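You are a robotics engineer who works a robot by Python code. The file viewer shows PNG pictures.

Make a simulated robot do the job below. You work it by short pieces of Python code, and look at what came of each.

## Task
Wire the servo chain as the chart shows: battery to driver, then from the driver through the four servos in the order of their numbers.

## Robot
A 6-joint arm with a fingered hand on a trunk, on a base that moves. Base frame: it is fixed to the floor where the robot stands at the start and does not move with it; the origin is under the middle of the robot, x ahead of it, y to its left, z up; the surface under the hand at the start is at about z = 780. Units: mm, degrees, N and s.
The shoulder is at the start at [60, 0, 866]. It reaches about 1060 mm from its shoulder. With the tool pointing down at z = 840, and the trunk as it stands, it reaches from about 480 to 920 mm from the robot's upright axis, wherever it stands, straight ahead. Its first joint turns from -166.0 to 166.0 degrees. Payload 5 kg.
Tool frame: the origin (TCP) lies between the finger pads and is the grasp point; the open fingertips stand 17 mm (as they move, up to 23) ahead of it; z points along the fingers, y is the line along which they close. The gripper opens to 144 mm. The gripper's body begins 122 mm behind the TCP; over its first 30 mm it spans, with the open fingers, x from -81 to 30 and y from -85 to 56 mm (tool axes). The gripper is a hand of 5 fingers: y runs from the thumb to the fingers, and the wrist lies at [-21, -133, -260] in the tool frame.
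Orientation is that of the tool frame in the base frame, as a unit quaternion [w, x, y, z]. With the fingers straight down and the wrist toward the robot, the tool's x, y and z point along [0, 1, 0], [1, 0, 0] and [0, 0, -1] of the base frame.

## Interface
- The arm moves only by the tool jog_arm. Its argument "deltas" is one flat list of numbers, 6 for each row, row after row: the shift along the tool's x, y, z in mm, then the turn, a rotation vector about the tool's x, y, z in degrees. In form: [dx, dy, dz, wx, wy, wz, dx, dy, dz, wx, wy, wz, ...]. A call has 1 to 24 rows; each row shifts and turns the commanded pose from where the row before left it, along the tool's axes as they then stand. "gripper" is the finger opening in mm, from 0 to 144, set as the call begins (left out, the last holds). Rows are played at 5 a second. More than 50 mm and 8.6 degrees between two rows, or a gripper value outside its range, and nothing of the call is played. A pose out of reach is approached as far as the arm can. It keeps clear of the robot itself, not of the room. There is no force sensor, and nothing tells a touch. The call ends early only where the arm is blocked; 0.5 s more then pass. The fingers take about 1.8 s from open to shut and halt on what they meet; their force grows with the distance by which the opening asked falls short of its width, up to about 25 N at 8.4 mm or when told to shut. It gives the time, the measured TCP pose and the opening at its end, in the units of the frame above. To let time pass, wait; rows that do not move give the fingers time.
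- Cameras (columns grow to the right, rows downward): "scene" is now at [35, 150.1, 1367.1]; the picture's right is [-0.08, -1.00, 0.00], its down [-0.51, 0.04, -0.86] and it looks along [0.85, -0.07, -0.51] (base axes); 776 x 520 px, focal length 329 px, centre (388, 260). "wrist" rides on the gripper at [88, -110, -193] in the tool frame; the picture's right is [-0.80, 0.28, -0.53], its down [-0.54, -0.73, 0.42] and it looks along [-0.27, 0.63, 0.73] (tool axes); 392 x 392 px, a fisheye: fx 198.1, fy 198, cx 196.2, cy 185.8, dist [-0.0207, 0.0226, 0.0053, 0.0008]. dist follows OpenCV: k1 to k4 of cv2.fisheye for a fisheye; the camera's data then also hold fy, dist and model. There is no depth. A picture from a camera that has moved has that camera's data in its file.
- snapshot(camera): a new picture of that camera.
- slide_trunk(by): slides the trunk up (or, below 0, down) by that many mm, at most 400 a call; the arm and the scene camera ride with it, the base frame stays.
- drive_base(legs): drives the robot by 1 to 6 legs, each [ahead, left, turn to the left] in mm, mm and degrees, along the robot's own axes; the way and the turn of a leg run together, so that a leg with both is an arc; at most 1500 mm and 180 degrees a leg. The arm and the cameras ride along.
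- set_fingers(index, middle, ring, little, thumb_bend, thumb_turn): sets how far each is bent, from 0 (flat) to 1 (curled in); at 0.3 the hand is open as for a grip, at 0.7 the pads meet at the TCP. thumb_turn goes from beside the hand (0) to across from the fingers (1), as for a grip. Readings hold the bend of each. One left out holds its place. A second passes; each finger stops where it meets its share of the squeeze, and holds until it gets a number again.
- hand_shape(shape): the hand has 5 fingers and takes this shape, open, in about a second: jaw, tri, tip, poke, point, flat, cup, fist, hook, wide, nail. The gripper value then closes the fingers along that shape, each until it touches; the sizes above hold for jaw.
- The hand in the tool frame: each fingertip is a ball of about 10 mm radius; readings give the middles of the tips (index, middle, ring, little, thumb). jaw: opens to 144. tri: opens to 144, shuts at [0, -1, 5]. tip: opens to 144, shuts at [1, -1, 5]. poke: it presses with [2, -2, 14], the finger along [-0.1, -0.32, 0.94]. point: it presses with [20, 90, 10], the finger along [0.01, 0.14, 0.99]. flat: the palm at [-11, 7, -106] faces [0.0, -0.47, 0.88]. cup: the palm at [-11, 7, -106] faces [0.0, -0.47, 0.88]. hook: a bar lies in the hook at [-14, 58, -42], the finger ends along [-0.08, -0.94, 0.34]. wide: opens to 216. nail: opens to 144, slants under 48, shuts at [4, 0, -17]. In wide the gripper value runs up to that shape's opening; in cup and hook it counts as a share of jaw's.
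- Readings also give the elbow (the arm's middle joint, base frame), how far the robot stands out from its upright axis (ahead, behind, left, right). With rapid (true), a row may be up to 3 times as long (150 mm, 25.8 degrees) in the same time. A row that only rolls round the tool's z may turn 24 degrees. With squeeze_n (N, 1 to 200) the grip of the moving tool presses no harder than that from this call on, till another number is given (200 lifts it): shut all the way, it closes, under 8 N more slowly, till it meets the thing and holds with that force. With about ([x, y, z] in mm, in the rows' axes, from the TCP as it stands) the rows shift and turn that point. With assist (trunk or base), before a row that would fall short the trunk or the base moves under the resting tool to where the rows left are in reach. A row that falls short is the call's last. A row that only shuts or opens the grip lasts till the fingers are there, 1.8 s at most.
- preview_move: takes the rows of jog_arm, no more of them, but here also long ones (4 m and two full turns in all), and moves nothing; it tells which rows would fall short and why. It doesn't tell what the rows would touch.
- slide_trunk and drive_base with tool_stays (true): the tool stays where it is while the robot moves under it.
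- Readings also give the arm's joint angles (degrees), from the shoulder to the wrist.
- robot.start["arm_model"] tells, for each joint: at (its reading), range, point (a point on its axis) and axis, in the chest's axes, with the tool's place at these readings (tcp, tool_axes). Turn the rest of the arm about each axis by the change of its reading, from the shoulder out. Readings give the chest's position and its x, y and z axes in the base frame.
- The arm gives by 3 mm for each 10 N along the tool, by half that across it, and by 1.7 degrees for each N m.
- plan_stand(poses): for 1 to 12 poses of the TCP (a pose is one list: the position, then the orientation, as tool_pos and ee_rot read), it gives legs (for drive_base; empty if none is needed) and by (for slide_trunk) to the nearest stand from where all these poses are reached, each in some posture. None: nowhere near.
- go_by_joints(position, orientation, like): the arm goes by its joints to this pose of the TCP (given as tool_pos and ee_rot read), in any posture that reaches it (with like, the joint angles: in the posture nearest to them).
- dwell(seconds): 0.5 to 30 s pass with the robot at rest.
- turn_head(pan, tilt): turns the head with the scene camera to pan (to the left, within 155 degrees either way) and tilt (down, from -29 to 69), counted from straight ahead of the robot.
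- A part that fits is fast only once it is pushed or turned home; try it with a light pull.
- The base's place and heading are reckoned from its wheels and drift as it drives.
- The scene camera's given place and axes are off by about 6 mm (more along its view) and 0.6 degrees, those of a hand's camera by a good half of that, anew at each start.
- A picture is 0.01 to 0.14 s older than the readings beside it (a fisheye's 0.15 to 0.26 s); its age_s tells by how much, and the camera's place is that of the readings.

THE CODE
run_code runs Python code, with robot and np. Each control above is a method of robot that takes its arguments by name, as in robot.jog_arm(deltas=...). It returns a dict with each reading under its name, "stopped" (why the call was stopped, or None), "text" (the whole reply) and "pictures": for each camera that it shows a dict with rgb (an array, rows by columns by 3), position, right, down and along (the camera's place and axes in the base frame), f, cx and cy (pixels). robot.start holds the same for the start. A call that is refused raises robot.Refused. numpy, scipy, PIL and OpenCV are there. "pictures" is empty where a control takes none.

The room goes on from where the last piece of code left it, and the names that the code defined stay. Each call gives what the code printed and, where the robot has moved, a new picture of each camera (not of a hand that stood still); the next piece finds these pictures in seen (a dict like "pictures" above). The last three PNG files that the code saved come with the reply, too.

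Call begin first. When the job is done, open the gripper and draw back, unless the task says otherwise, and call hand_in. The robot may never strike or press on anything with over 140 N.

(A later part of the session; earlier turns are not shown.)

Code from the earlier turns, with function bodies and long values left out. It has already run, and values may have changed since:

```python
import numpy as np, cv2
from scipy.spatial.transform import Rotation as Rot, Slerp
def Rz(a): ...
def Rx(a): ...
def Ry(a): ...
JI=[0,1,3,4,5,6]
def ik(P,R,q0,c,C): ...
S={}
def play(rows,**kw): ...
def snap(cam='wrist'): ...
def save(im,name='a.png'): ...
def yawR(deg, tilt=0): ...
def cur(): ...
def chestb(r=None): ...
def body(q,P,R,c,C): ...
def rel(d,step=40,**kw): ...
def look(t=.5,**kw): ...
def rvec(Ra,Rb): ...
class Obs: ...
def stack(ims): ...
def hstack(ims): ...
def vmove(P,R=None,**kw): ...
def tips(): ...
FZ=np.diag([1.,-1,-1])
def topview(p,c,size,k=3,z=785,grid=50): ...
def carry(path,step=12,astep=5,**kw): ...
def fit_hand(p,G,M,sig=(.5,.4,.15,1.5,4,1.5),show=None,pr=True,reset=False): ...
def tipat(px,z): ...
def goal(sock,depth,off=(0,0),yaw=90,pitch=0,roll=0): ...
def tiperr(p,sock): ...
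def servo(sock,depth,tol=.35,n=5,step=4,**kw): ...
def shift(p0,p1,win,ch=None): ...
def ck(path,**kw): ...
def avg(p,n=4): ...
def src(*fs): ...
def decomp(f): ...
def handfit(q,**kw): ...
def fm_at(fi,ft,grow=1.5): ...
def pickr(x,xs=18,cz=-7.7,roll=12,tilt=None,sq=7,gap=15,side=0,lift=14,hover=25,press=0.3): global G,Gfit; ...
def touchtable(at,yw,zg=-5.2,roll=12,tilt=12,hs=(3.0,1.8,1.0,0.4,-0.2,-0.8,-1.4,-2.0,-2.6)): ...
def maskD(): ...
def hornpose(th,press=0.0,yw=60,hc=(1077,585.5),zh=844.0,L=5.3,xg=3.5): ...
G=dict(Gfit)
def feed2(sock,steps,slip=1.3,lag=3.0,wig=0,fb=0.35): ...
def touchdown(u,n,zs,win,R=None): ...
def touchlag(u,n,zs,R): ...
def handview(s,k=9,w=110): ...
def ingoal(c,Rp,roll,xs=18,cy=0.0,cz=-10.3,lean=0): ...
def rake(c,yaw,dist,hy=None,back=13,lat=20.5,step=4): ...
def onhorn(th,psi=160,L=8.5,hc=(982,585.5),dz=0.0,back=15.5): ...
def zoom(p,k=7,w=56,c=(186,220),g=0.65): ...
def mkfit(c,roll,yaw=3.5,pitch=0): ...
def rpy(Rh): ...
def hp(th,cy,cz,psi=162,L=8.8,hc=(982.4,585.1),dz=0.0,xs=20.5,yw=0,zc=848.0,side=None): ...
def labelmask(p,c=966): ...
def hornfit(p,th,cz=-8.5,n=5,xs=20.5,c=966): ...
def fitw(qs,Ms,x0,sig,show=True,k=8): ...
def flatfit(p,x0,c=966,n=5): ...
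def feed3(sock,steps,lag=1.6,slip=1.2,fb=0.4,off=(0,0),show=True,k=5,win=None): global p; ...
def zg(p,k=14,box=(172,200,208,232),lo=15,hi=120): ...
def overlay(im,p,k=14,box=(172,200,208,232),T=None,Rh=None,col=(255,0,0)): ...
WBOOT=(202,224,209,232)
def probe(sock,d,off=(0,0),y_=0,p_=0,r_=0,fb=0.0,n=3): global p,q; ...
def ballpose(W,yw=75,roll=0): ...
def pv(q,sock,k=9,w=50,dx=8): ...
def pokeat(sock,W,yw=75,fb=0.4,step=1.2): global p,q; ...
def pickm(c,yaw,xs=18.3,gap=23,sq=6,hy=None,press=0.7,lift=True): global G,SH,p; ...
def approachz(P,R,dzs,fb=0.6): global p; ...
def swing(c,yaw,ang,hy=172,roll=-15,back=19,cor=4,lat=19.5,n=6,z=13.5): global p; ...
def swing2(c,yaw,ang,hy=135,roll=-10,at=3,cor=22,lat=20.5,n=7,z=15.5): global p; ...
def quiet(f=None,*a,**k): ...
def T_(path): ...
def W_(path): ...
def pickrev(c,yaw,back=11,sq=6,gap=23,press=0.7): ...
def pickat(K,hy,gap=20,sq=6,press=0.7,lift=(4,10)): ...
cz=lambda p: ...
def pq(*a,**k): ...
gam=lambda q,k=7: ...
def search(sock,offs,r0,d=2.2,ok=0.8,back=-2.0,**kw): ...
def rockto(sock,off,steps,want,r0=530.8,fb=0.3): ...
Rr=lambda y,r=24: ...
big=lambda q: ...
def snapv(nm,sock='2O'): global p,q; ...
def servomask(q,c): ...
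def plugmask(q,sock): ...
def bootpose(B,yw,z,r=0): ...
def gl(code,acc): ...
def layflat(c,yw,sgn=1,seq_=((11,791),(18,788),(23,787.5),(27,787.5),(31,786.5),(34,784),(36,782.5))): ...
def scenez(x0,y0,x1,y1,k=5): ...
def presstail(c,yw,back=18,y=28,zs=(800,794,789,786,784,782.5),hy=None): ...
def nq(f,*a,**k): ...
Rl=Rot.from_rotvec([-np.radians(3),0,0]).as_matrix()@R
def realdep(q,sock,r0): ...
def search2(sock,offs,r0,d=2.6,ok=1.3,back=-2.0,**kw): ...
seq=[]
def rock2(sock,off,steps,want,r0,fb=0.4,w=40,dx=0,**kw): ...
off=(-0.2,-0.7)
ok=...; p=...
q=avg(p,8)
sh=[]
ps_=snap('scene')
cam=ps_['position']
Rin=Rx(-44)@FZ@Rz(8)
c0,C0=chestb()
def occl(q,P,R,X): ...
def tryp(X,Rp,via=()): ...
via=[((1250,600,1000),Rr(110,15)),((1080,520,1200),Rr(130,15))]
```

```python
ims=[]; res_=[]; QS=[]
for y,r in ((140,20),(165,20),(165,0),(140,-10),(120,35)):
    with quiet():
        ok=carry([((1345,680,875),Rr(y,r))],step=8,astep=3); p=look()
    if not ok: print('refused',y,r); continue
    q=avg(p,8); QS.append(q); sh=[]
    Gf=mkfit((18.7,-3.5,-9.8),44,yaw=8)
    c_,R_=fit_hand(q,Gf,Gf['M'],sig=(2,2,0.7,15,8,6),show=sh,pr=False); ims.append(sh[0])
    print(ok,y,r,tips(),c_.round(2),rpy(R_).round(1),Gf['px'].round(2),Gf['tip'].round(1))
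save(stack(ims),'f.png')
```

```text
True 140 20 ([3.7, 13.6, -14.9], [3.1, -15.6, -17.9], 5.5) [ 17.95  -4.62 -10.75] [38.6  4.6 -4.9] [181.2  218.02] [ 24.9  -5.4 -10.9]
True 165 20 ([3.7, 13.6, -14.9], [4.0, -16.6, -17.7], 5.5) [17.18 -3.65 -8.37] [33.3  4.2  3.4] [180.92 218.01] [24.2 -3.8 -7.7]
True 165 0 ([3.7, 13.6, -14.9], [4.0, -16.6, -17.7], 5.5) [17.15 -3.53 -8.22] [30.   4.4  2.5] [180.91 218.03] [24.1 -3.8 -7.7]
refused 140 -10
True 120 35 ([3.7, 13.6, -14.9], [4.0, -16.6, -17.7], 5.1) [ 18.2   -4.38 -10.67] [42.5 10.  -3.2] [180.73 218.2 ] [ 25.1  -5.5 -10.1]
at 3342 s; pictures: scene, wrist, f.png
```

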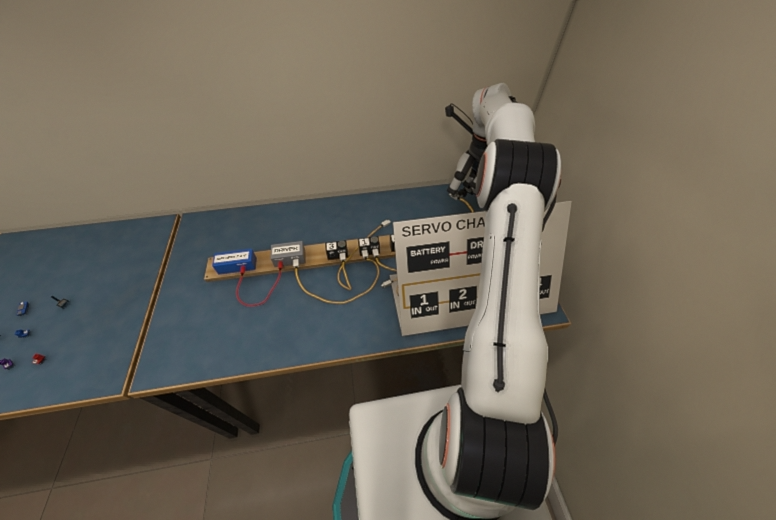

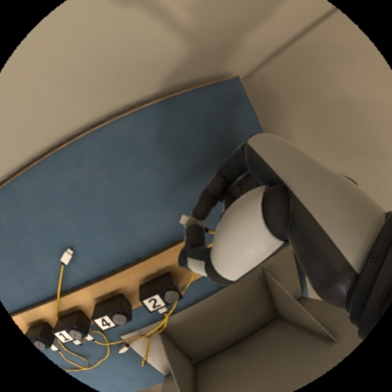

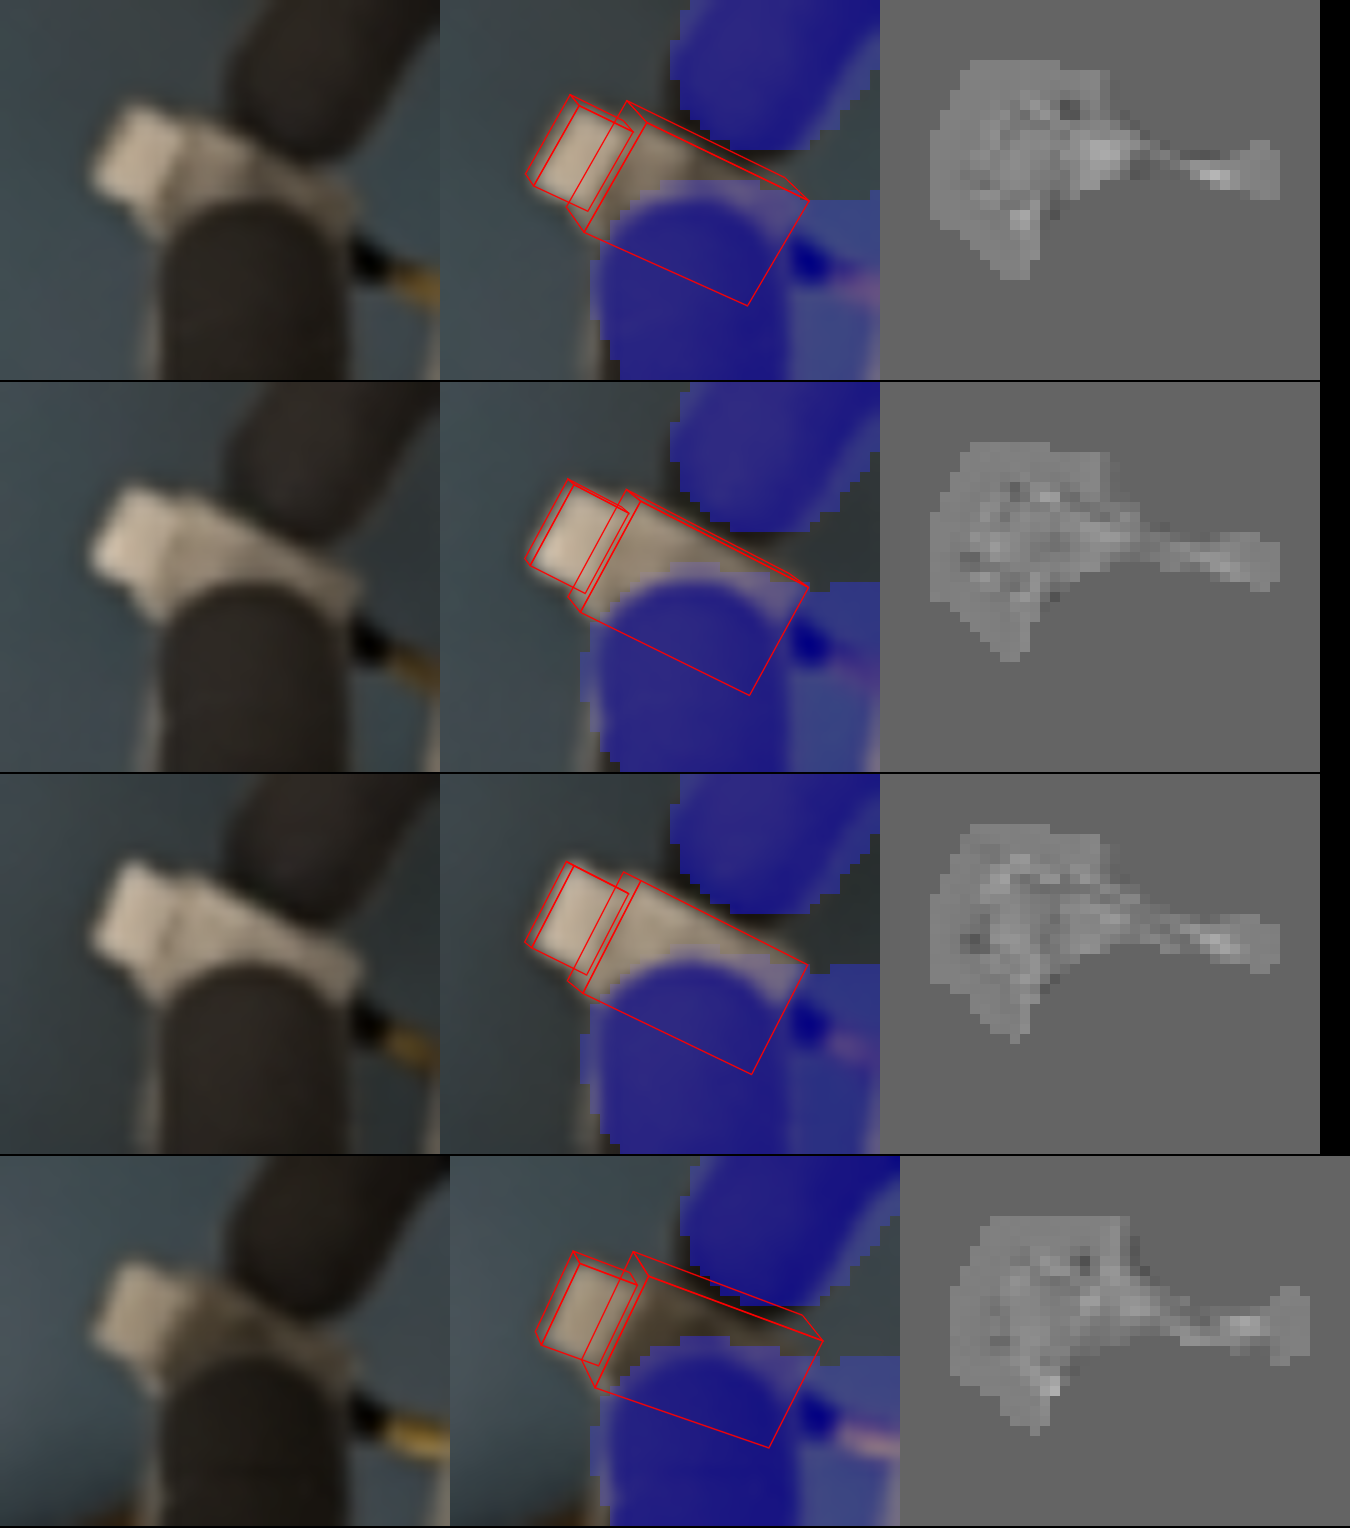

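```python
play([[0]*6],gripper=0,squeeze_n=8)
G['px']=np.array([180.9,218.03]); G['T']=tipat(G['px'],-9.0); G['R']=Rx(-34)@FZ@Rz(4.5)@Ry(0); print(G['T'].round(2))
P,R=goal('2O',-4.5); Rl=Rot.from_rotvec([-np.radians(3.5),0,0]).as_matrix()@R
path=[((1330,630,885),Rr(100,30)),(P+[15,25,65],Rl),(P+[0,1,42],Rl)]
print(W_([(np.array(a)-S['bias'],b) for a,b in path+[(P+[0,0,10],Rl),(P,R)]]))
with quiet(): ok=carry(path,step=7,astep=3); p=look()
print(ok,tips(),(p['Pv']-P).round(1),p['nf'])
if ok:
    S['bias']=p['Pv']-S['cmd'][0]
    for dz,R_ in ((26,Rl),(12,Rl),(5,Rl),(0,Rl)):
        with quiet(): vmove(P+[0,0,dz],R_,step=3,astep=1); p=look()
        e=p['Pv']-P-[0,0,dz]; print(dz,e.round(2),rvec(p['Rv'],R_).round(2),p['nf'],tips())
        if np.abs(e).max()>2.2: break
        S['bias']=S['bias']+0.6*np.clip(e,-1.5,1.5)
    ref=avg(p,6); save(pv(ref,'2O',dx=-12,w=70),'b.png')
    save(topview(p,(1170,500),(300,160),k=3,z=790),'a.png')
```

```text
[24.59 -4.59 -9.  ]
(True, 0.0, {'chart': (8, 'wrist')})
True ([4.9, 13.0, -15.9], [3.9, -15.6, -16.8], 5.8) [ 2.5  1.  41.5] 4
26 [-1.97  0.26 -0.23] [0.15 0.12 0.89] 4 ([4.9, 13.0, -15.9], [3.9, -15.6, -16.8], 5.8)
12 [-0.96  0.03 -0.69] [0.11 0.14 0.89] 3 ([4.8, 11.6, -16.4], [3.9, -15.6, -16.8], 5.8)
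5 [ 0.39 -0.56  0.52] [0.1  0.15 0.9 ] 3 ([4.8, 11.6, -16.4], [3.9, -15.6, -16.8], 5.8)
0 [0.26 0.03 0.91] [0.08 0.14 0.88] 3 ([4.8, 11.6, -16.4], [3.9, -15.6, -16.8], 5.8)
at 3357 s; pictures: scene, wrist, b.png, a.png
```

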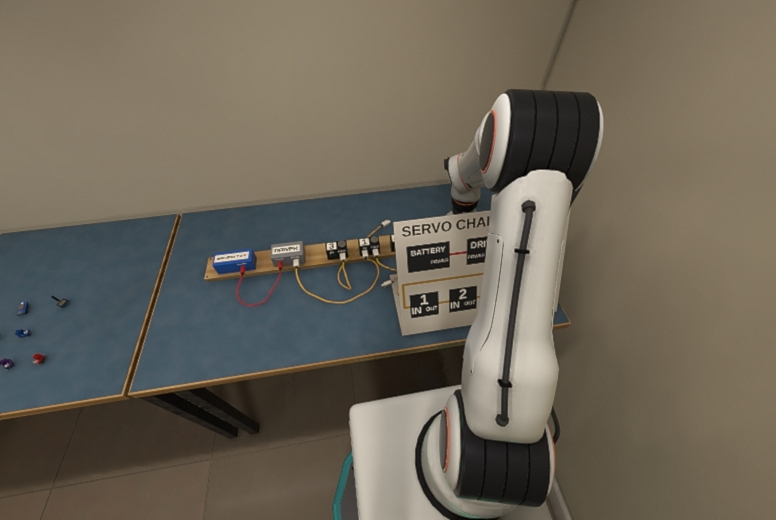

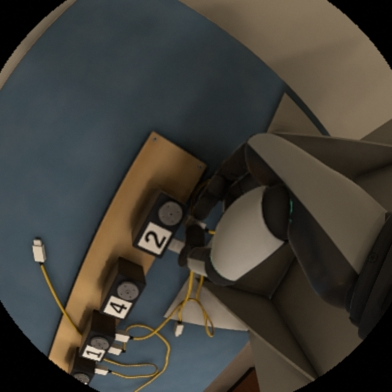

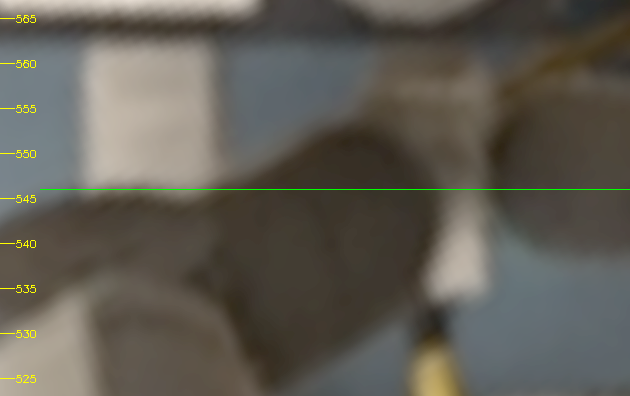

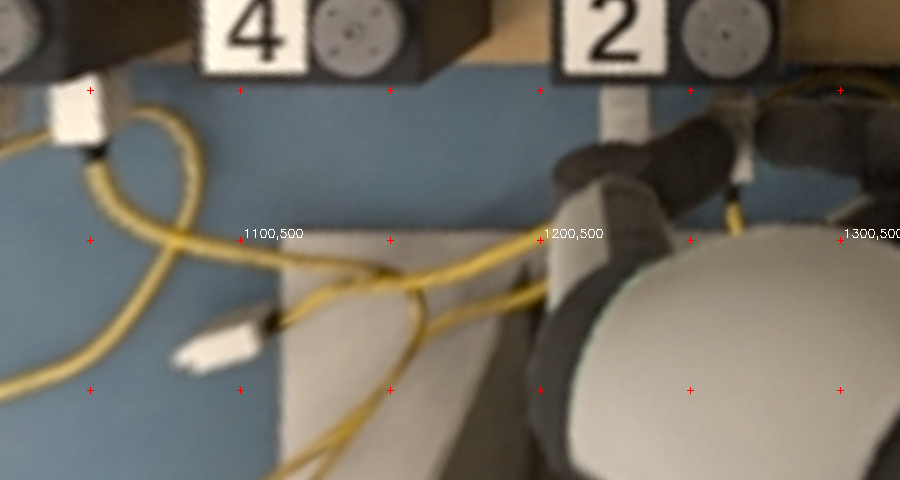

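```python
with quiet():
    vmove(P+[0,0,20],Rl,step=4); vmove(P+[0,3,45],Rl,step=5); vmove(P+[0,25,70],Rl,step=6)
path=[((1255,570,980),Rr(100,25)),((1200,560,1100),Rr(110,10)),((1130,520,1190),Rr(120,0)),((1110,505,1290),Rr(125,0))]
print(W_([(np.array(a)-S['bias'],b) for a,b in path]))
with quiet(): ok=carry(path[:3],step=9,astep=3); p=look()
print(ok,tips()); i1=p['rgb']
if ok:
    with quiet(): ok=carry(path[3:],step=6,astep=3); p=look(1)
    print(ok,tips())
save(hstack([cv2.resize(i1[150:360,80:290],None,fx=3,fy=3),cv2.resize(p['rgb'][150:360,80:290],None,fx=3,fy=3)]),'a.png')
```

```text
(True, 0.0, {})
True ([4.8, 11.6, -16.4], [3.9, -15.6, -16.8], 5.7)
True ([4.8, 11.6, -16.4], [3.9, -15.6, -16.8], 5.7)
at 3377 s; pictures: scene, wrist, a.png
```

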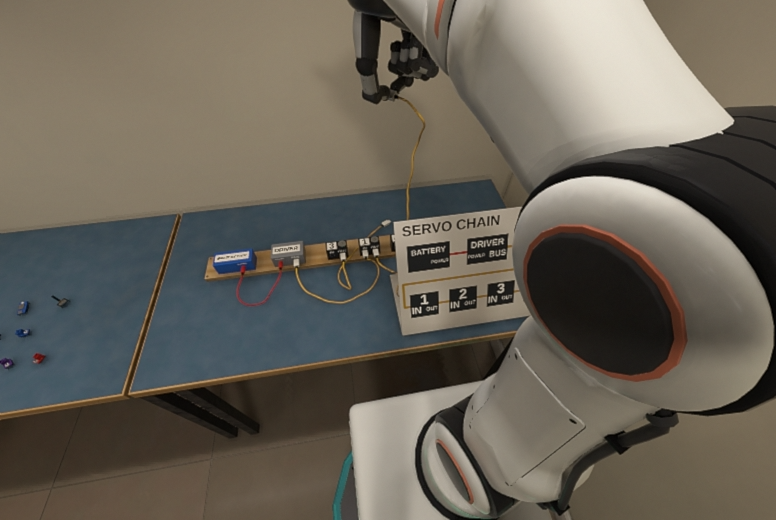

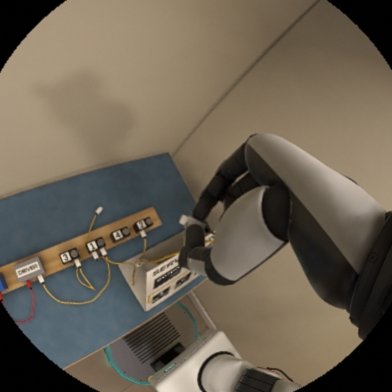

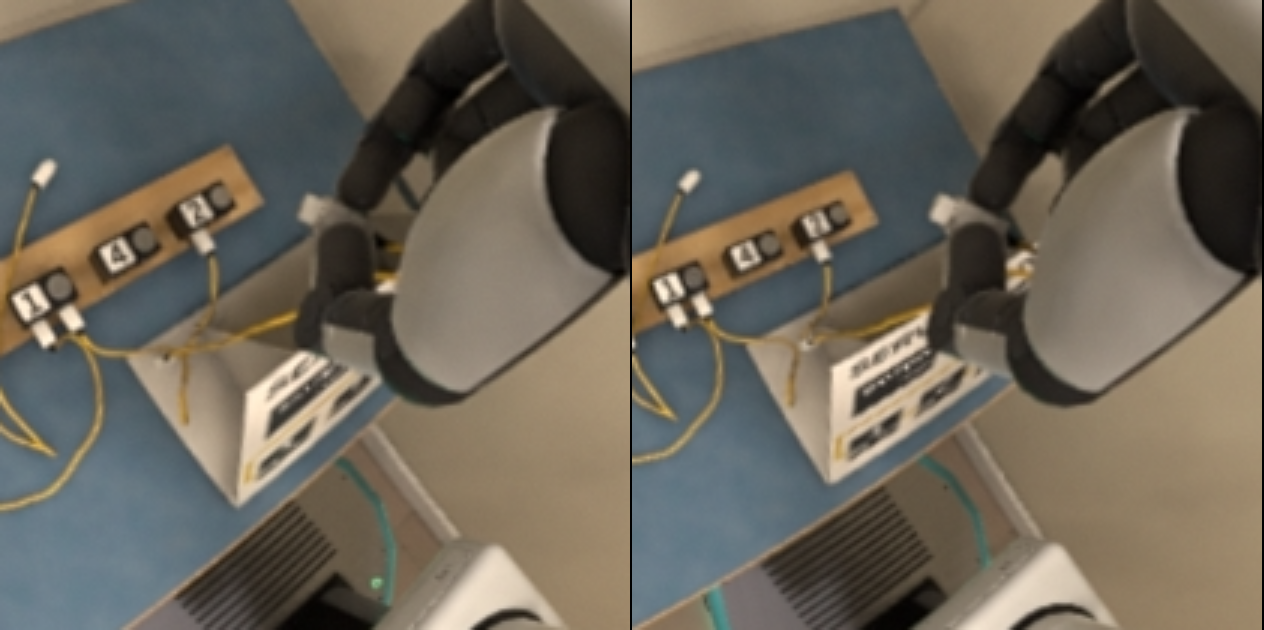

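```python
p1=[((1040,500,1290),yawR(130)),((900,420,1280),yawR(150)),((775,345,1255),yawR(160))]
p2=[((780,345,1195),yawR(160)),((880,375,1100),yawR(140)),((985,440,990),yawR(120)),((1050,520,930),Rr(105,10)),((1120,570,900),Rr(95,20))]
print(W_([(np.array(a)-S['bias'],b) for a,b in p1+p2]))
with quiet():
    ok=carry(p1,step=10,astep=3); p=look(2); ok=ok and carry(p2[:3],step=9,astep=3); p=look()
q=avg(p,8); sh=[]; Gf=mkfit((17.5,-3.6,-9),35,yaw=5)
c_,R_=fit_hand(q,Gf,Gf['M'],sig=(2,2,0.7,15,8,6),show=sh,pr=False); print(ok,tips(),c_.round(2),rpy(R_).round(1),Gf['px'].round(2))
save(sh[0],'f.png')
if ok:
    with quiet(): ok=carry(p2[3:],step=9,astep=3); p=look()
    print(ok,tips())
```

```text
(False, 0.0, {'chart': (-7, 'knuckles')})
True ([4.8, 12.6, -15.1], [3.9, -15.5, -16.5], 4.4) [ 19.68  -6.57 -13.43] [ 44.    2.  -17.4] [180.96 218.37]
False ([4.8, 12.6, -15.1], [3.9, -15.5, -16.5], 4.4)
at 3401 s; pictures: scene, wrist, f.png
```

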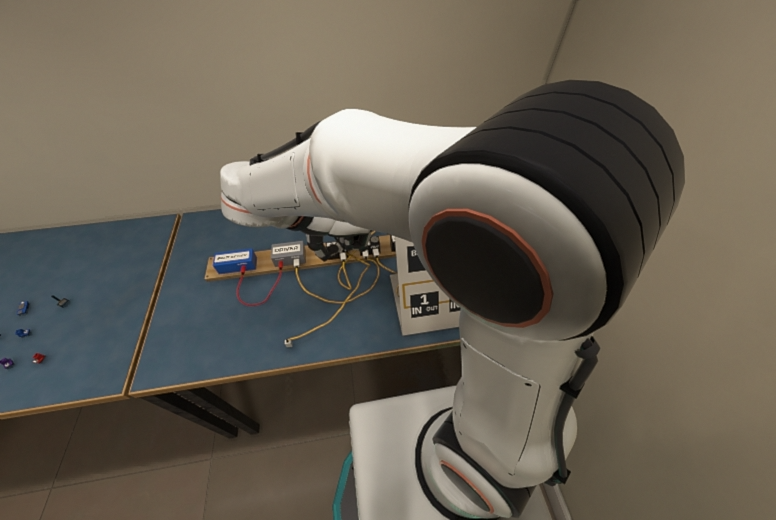

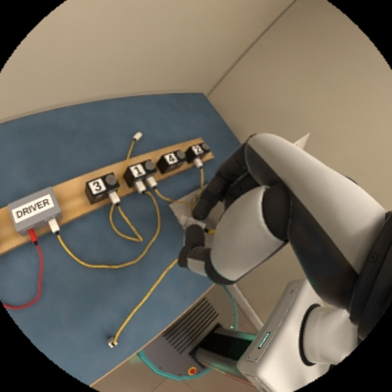

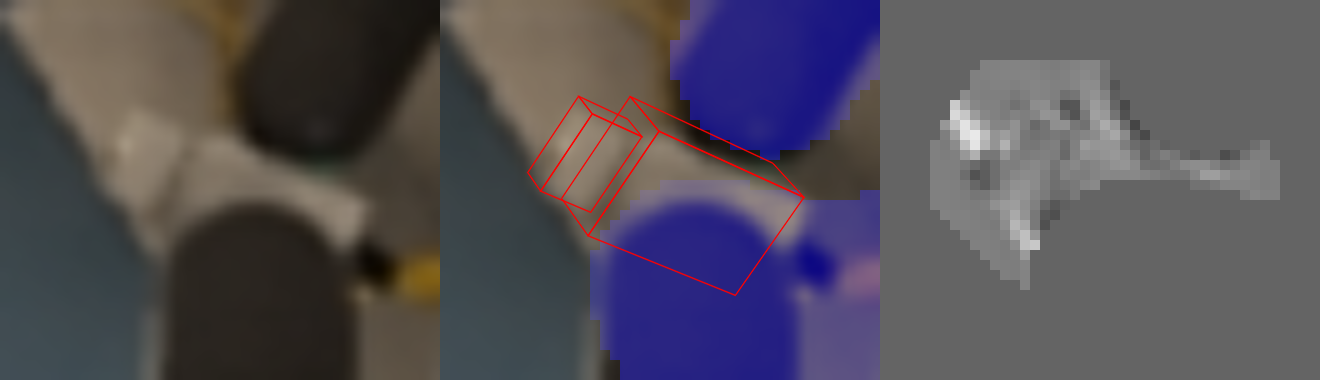

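```python
ims=[]
for X,y,r in (((930,385,960),160,25),((930,385,960),130,25),((930,385,960),175,35)):
    with quiet():
        ok=carry([(X,Rr(y,r))],step=8,astep=3); p=look()
    if not ok: print('refused',y,r); continue
    q=avg(p,8); sh=[]
    Gf=mkfit((17.5,-3.8,-9),36,yaw=5)
    c_,R_=fit_hand(q,Gf,Gf['M'],sig=(2,2,0.7,15,8,6),show=sh,pr=False); ims.append(sh[0])
    print(ok,y,r,tips(),c_.round(2),rpy(R_).round(1),Gf['px'].round(2),Gf['tip'].round(1))
save(stack(ims),'f.png')
```

```text
True 160 25 ([4.8, 12.6, -15.1], [3.9, -15.5, -16.5], 4.4) [18.63 -5.1  -9.67] [40.9  7.  -6.8] [180.   218.66] [25.5 -6.3 -9.7]
True 130 25 ([4.8, 12.6, -15.1], [3.9, -15.5, -16.5], 4.4) [ 19.3   -6.52 -12.95] [47.6  6.6 -5.3] [180.4  218.47] [ 26.2  -7.5 -12.8]
True 175 35 ([4.8, 12.6, -15.1], [3.9, -15.5, -16.5], 4.4) [ 18.75  -4.97 -10.08] [42.2  5.1 -4.4] [180.15 218.13] [ 25.7  -5.8 -10.1]
at 3412 s; pictures: scene, wrist, f.png
```

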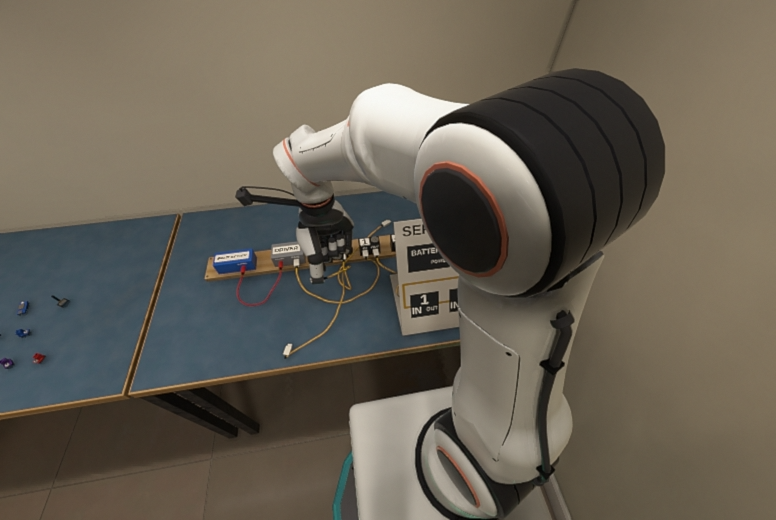

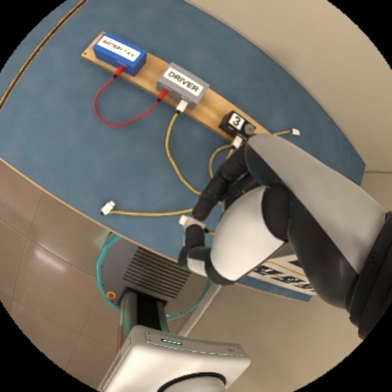

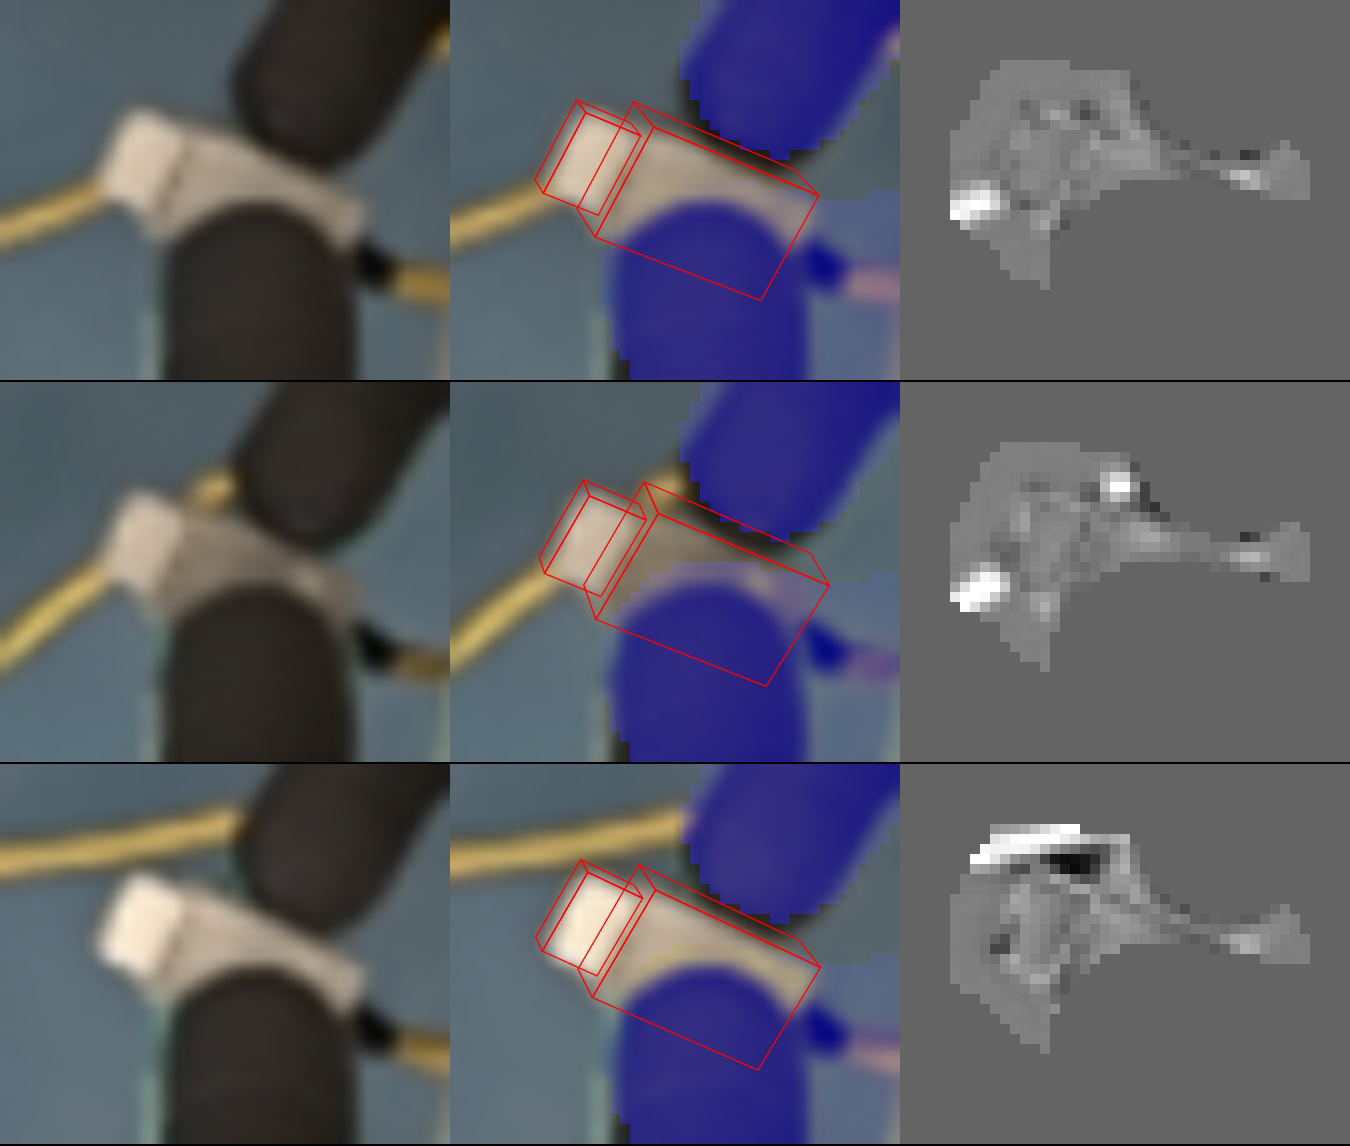

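```python
G['px']=np.array([180.7,218.3]); G['T']=tipat(G['px'],-8.5); G['R']=Rx(-34)@FZ@Rz(4.5); print(G['T'].round(2))
P,R=goal('2O',-4.5); Rl=Rot.from_rotvec([-np.radians(3.5),0,0]).as_matrix()@R
path=[((960,450,950),Rr(135,10)),((1000,540,930),Rr(110,10)),((1100,580,900),Rr(95,20)),((1200,572,890),Rr(88,30)),(P+[18,20,65],Rl),(P+[0,1,42],Rl)]
print(W_([(np.array(a)-S['bias'],b) for a,b in path+[(P+[0,0,10],Rl),(P,R)]]))
with quiet(): ok=carry(path,step=8,astep=3); p=look()
print(ok,tips(),(p['Pv']-P).round(1),p['nf'])
if ok:
    S['bias']=p['Pv']-S['cmd'][0]; q42=avg(p,5)
    for dz,R_ in ((26,Rl),(12,Rl),(5,Rl),(0,Rl)):
        with quiet(): vmove(P+[0,0,dz],R_,step=3,astep=1); p=look()
        e=p['Pv']-P-[0,0,dz]; print(dz,e.round(2),rvec(p['Rv'],R_).round(2),p['nf'],tips())
        if np.abs(e).max()>2.2: break
        S['bias']=S['bias']+0.6*np.clip(e,-1.5,1.5)
    ref=avg(p,6); save(hstack([big(q42),pv(ref,'2O',dx=-12,w=70)]),'b.png')
    save(topview(p,(1150,490),(340,180),k=3,z=790),'a.png')
```

```text
[24.51 -4.74 -8.5 ]
(True, 0.0, {'chart': (8, 'wrist')})
True ([4.8, 12.6, -15.1], [3.9, -15.5, -16.5], 4.4) [-1.2  1.4 43.1] 4
26 [-0.44  0.36 -0.11] [0.25 0.12 1.06] 4 ([4.8, 12.6, -15.1], [3.9, -15.5, -16.5], 4.4)
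12 [ 0.46 -0.02 -0.67] [0.12 0.16 1.02] 3 ([4.8, 12.6, -15.1], [3.9, -15.5, -16.5], 4.4)
5 [ 0.24 -0.17 -0.51] [0.22 0.11 1.05] 3 ([4.8, 12.6, -15.1], [3.9, -15.5, -16.5], 4.4)
0 [-0.9   0.48 -0.23] [0.19 0.16 1.03] 3 ([4.8, 12.6, -15.1], [3.9, -15.5, -16.5], 4.4)
at 3437 s; pictures: scene, wrist, b.png, a.png
```

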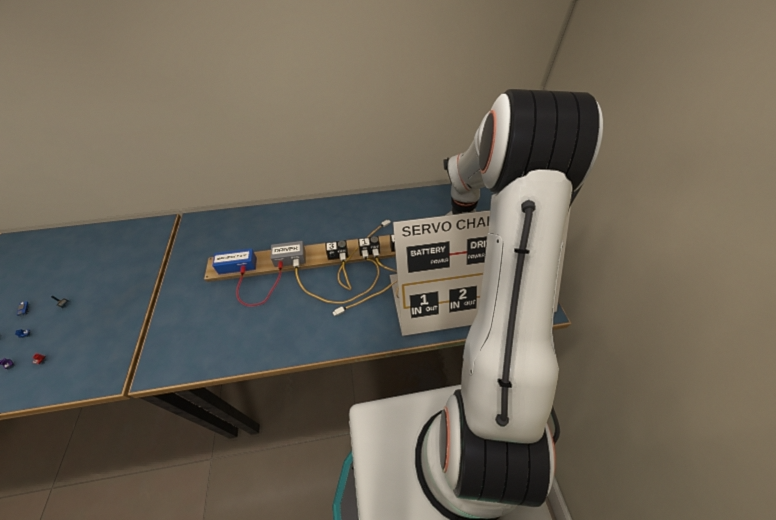

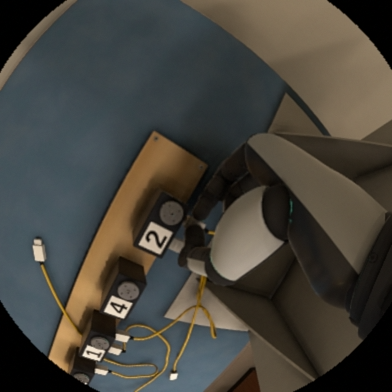

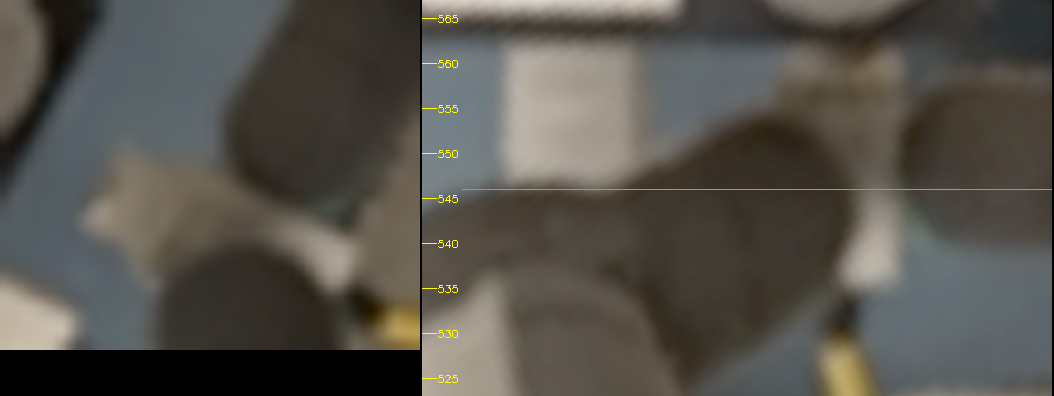

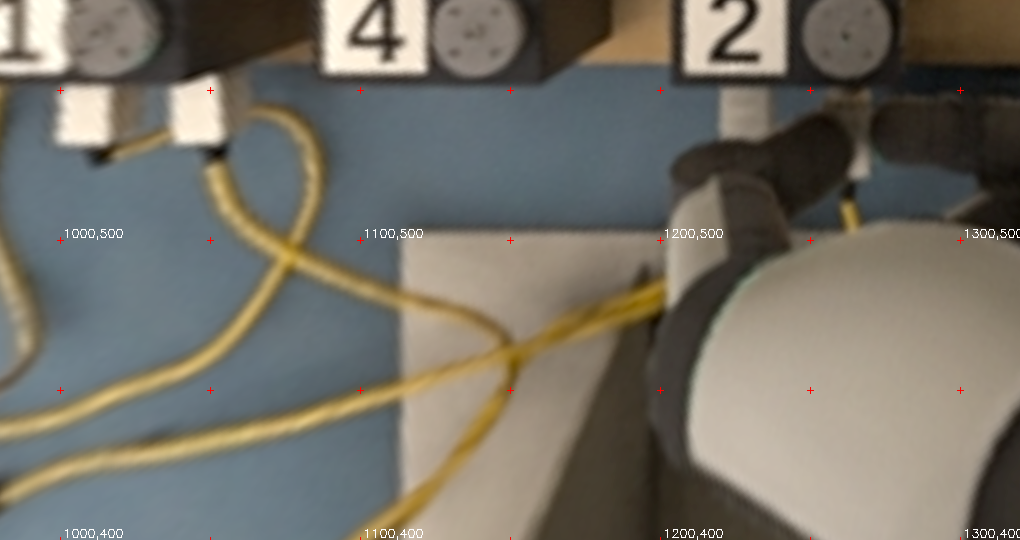

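```python
with quiet(): p=servo('2O',-3.5,tol=.4,off=(-0.3,0))
ref=avg(p,6); r0=realdep(ref,'2O',tiperr(ref,'2O')[1]); print('r0',r0)
def trial(sock,off,r0,ds=(0.0,1.0,2.0),back=-2.2,**kw):
    with quiet():
        probe(sock,back,off=S.get('off',(0,0)),n=1,**S.get('kw',{})); S['off']=off; S['kw']=kw
        probe(sock,back,off=off,fb=0.7,n=1,**kw); e0=probe(sock,back+0.7,off=off,fb=0.5,n=1,**kw)
    q0=avg(seq[-1],4); rr=realdep(q0,sock,e0[1]); out=[]
    for d in ds:
        with quiet(): e=probe(sock,d,off=off,n=1,fb=0.25,**kw)
        q=avg(seq[-1],4); out.append('[%.1f %.1f %.1f r%.2f b%s]'%(*e,realdep(q,sock,rr),shift(q0,q,WBOOT).round(1)))
    print(off,kw,'r0 %.2f'%rr,' '.join(out),S['r']['finger_gap']); return q
S['off']=(-0.3,0); S['kw']={}; seq=[]
q=trial('2O',(-0.3,4.5),r0,ds=(-0.5,0.3,1.1,1.9))
```

```text
r0 530.5361932626372
(-0.3, 4.5) {} r0 530.34 [-0.6 -2.1 4.8 r-2.01 b[-0. -0.]] [0.5 -1.3 4.2 r-1.38 b[-0.  0.]] [0.1 0.0 4.3 r-0.07 b[-0.  0.]] [-0.6 1.0 5.0 r1.06 b[0.  0.1]] 4.4
at 3450 s; pictures: scene, wrist
```

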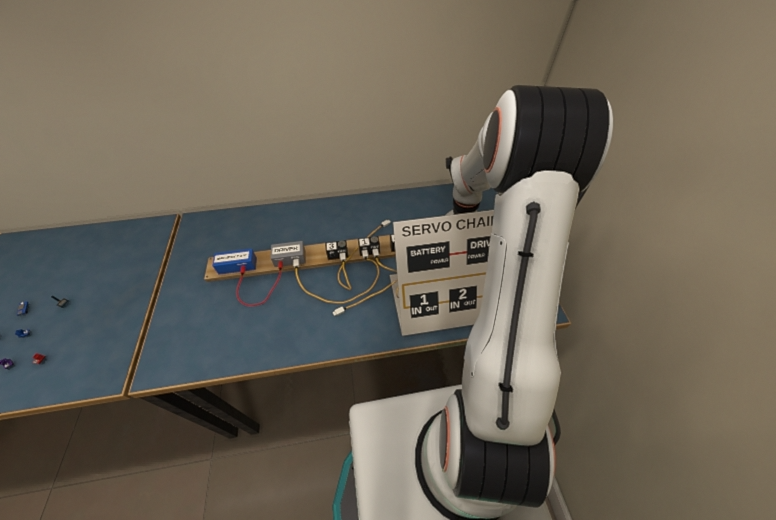

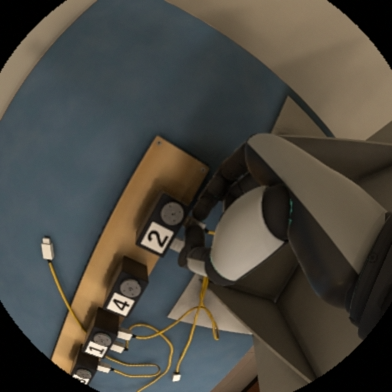

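```python
q0=avg(seq[-1],4)
for d in (2.6,3.3,4.0,4.7,5.4):
    with quiet(): e=probe('2O',d,off=(-0.3,4.5),n=1,fb=0.25)
    q=avg(seq[-1],4); b_=shift(q0,q,WBOOT); dep=realdep(q,'2O',530.34); print(d,e.round(2),'r %.2f'%dep,b_.round(2),rvec(seq[-1]['Rv'],R).round(2),S['r']['finger_gap'])
    if e[1]-dep>0.6 or np.hypot(*b_)>0.55: break
save(pv(q,'2O',dx=-12,w=70),'a.png')
```

```text
2.6 [-0.42  1.7   4.61] r 1.66 [-0.    0.05] [0.36 0.3  1.14] 4.4
3.3 [-0.47  1.72  4.65] r 1.67 [0.02 0.06] [0.36 0.29 1.13] 4.4
4.0 [-0.2   2.69  4.75] r 2.59 [0.11 0.  ] [0.27 0.32 1.11] 4.3
4.7 [-0.25  2.66  4.68] r 2.56 [ 0.12 -0.  ] [0.27 0.33 1.1 ] 4.3
5.4 [-0.03  3.05  4.15] r 2.96 [0.31 0.06] [0.31 0.34 1.11] 4.3
at 3454 s; pictures: scene, wrist, a.png
```

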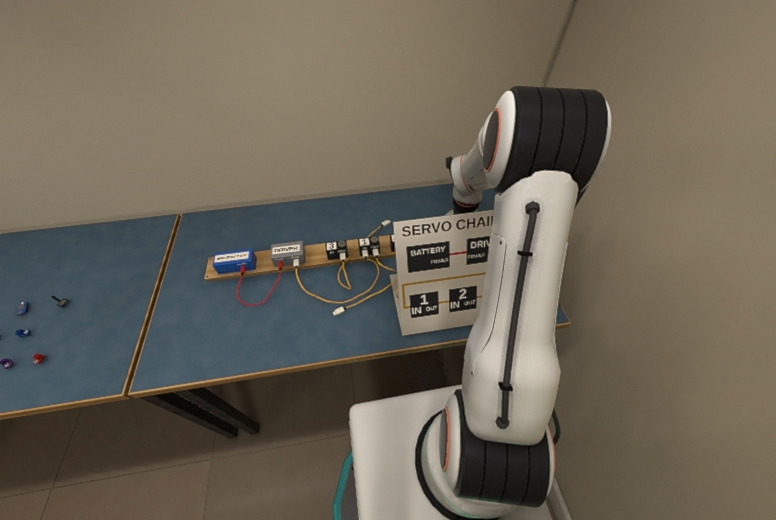

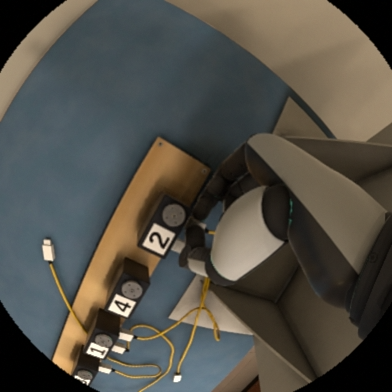

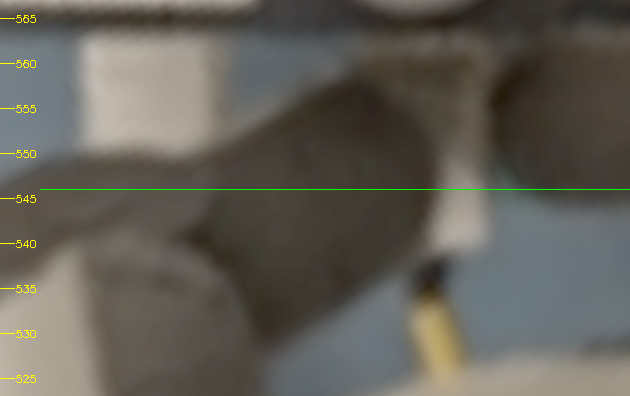

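```python
with quiet(): probe('2O',1.5,off=(-0.3,4.5),n=1); probe('2O',-0.5,off=(-0.3,4.5),n=1)
Told=G['T'].copy(); G['T']=tipat(G['px'],-3.3); print(G['T'].round(2),(R@(G['T']-Told)).round(2))
with quiet(): p=servo('2O',-2.5,tol=.4,off=(-0.3,0))
print(tiperr(p,'2O').round(2)); ref=avg(p,6)
S['off']=(-0.3,0); S['kw']={}
ims=[]
for z_ in (0.0,-1.0,1.0):
    q=trial('2O',(-0.3,z_),None,ds=(0.0,1.0,2.0,2.8)); ims.append(pv(q,'2O',dx=0,w=40))
save(hstack(ims),'a.png')
```

```text
[22.74 -1.79 -3.3 ] [-0.6  -1.73 -5.96]
[-0.62 -2.37  0.04]
(-0.3, 0.0) {} r0 529.48 [-0.3 0.0 -0.5 r-0.13 b[0.  0.1]] [-0.1 1.0 -0.2 r0.63 b[0.1 0. ]] [-0.1 1.7 -0.1 r1.06 b[0.4 0. ]] [-0.2 1.7 -0.1 r1.16 b[0.3 0.3]] 4.5
(-0.3, -1.0) {} r0 529.73 [0.5 -0.1 -0.7 r-0.07 b[ 0. -0.]] [0.6 0.5 -0.6 r0.07 b[ 0.4 -0.2]] [0.2 1.7 -0.9 r1.19 b[ 0.9 -0.2]] [-0.1 2.3 -0.9 r1.20 b[ 1.1 -0.3]] 4.2
(-0.3, 1.0) {} r0 529.28 [-0.8 -0.1 1.7 r0.01 b[ 0. -0.]] [-0.8 0.0 1.6 r-0.07 b[0.2 0.1]] [-0.7 1.3 0.4 r0.81 b[0.2 0.1]] [-0.5 1.9 0.5 r1.26 b[0.4 0. ]] 4.2
at 3484 s; pictures: scene, wrist, a.png
```

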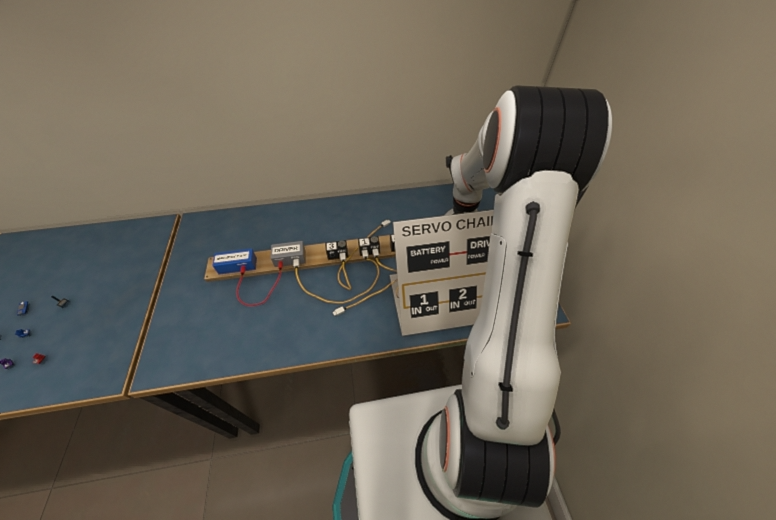

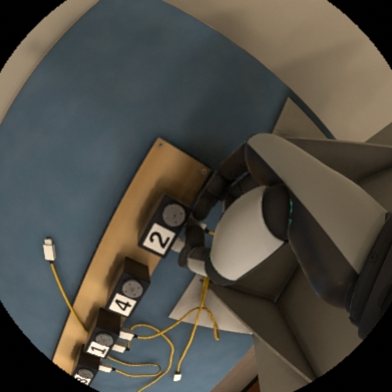

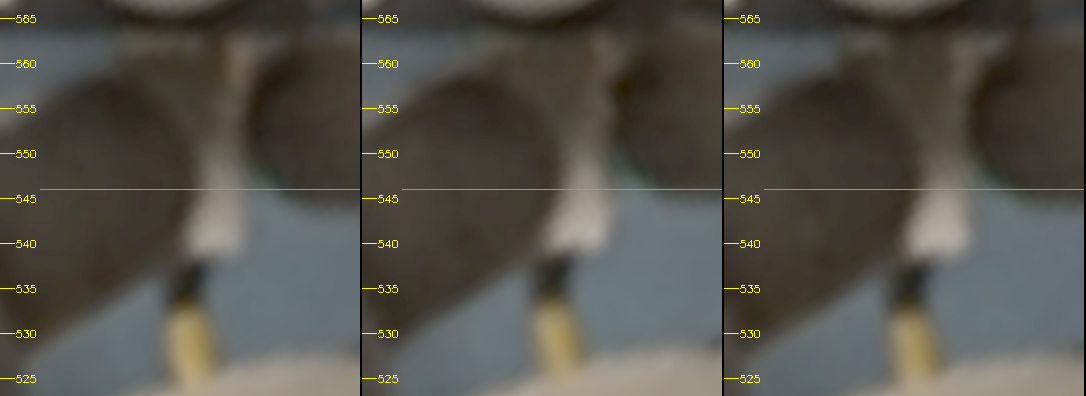

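```python
ims=[]
for z_ in (1.7,2.7,3.7):
    q=trial('2O',(-0.3,z_),None,ds=(0.6,1.6,2.4,3.1),back=-1.5); ims.append(pv(q,'2O',dx=0,w=40))
save(hstack(ims),'a.png')
```

```text
(-0.3, 1.7) {} r0 528.98 [-1.0 0.5 1.6 r0.65 b[ 0.  -0.1]] [-0.9 1.6 1.6 r1.25 b[0.2 0. ]] [-0.7 2.0 1.5 r1.33 b[0.6 0. ]] [-0.7 2.0 1.4 r1.42 b[ 0.5 -0. ]] 4.0
(-0.3, 2.7) {} r0 529.10 [-0.7 0.3 2.3 r0.16 b[ 0.1 -0. ]] [-0.6 1.5 2.1 r1.34 b[ 0.1 -0. ]] [-0.9 1.8 2.1 r1.08 b[0.6 0.1]] [-0.7 2.3 1.7 r1.44 b[0.7 0.1]] 4.7
(-0.3, 3.7) {} r0 528.57 [-0.6 0.3 4.2 r0.01 b[0.1 0. ]] [-0.5 0.7 3.8 r0.08 b[0.4 0. ]] [-0.4 0.9 3.6 r0.15 b[0.6 0.2]] [-0.3 1.5 3.5 r-0.02 b[1.2 0.5]] 5.4
at 3507 s; pictures: scene, wrist, a.png
```

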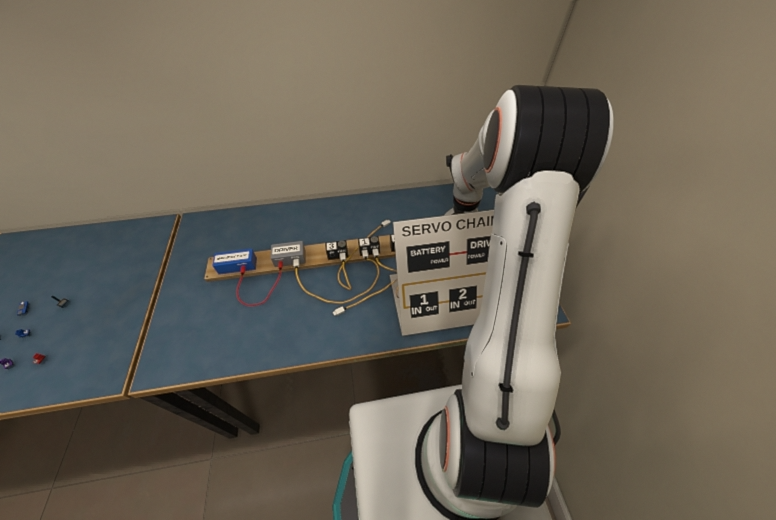

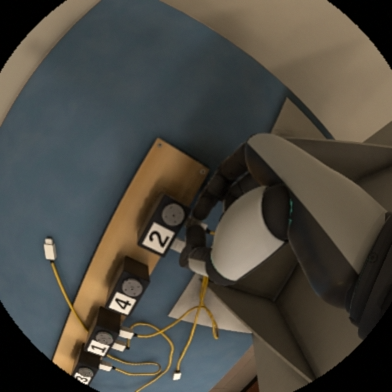

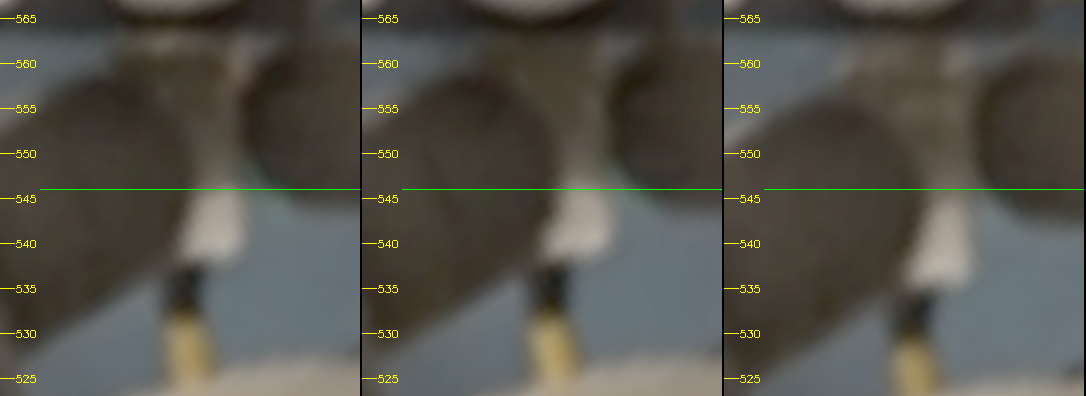

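```python
S['th']=2.5
with quiet():
    probe('2O',-1.5,off=(-0.3,3.7),n=1); P,R=goal('2O',-4); vmove(P+[0,0,4],R,step=2); vmove(P+[0,0,20],Rl,step=4,astep=1); vmove(P+[0,3,42],Rl,step=5); vmove(P+[0,25,70],Rl,step=6)
path=[((1150,580,950),Rr(100,20)),((1030,570,1000),Rr(115,12)),((1010,640,930),Rr(115,12)),((985,700,850),Rr(122,12)),((940,725,815),Rr(138,12)),((908,736,800),Rr(142,12))]
print(W_([(np.array(a)-S['bias'],b) for a,b in path]))
with quiet(): ok=carry(path,step=9,astep=3); p=look()
print(ok,tips(),p['Pv'].round(1),p['nf'])
if ok:
    with quiet():
        S['bias']=p['Pv']-S['cmd'][0]; vmove((906,737,784.5),Rr(142,12),step=2.5); p=look(); e=p['Pv']-[906,737,784.5]
        play([[0]*6],gripper=28); p=look(); im0=cz(p)
        rel((0,0,15),step=3); vmove((918,722,828),yawR(142),step=8); p=look()
    print(e.round(1)); pa=avg(p,4)
    save(hstack([im0,topview(pa,(915,730),(110,110),k=4.5,z=783)]),'a.png')
```

```text
(True, 0.0, {})
True ([5.2, 11.8, -15.8], [3.7, -15.8, -17.3], 5.5) [906.5 731.5 800.8] 5
[-1.  -0.3  0. ]
at 3538 s; pictures: scene, wrist, a.png
```

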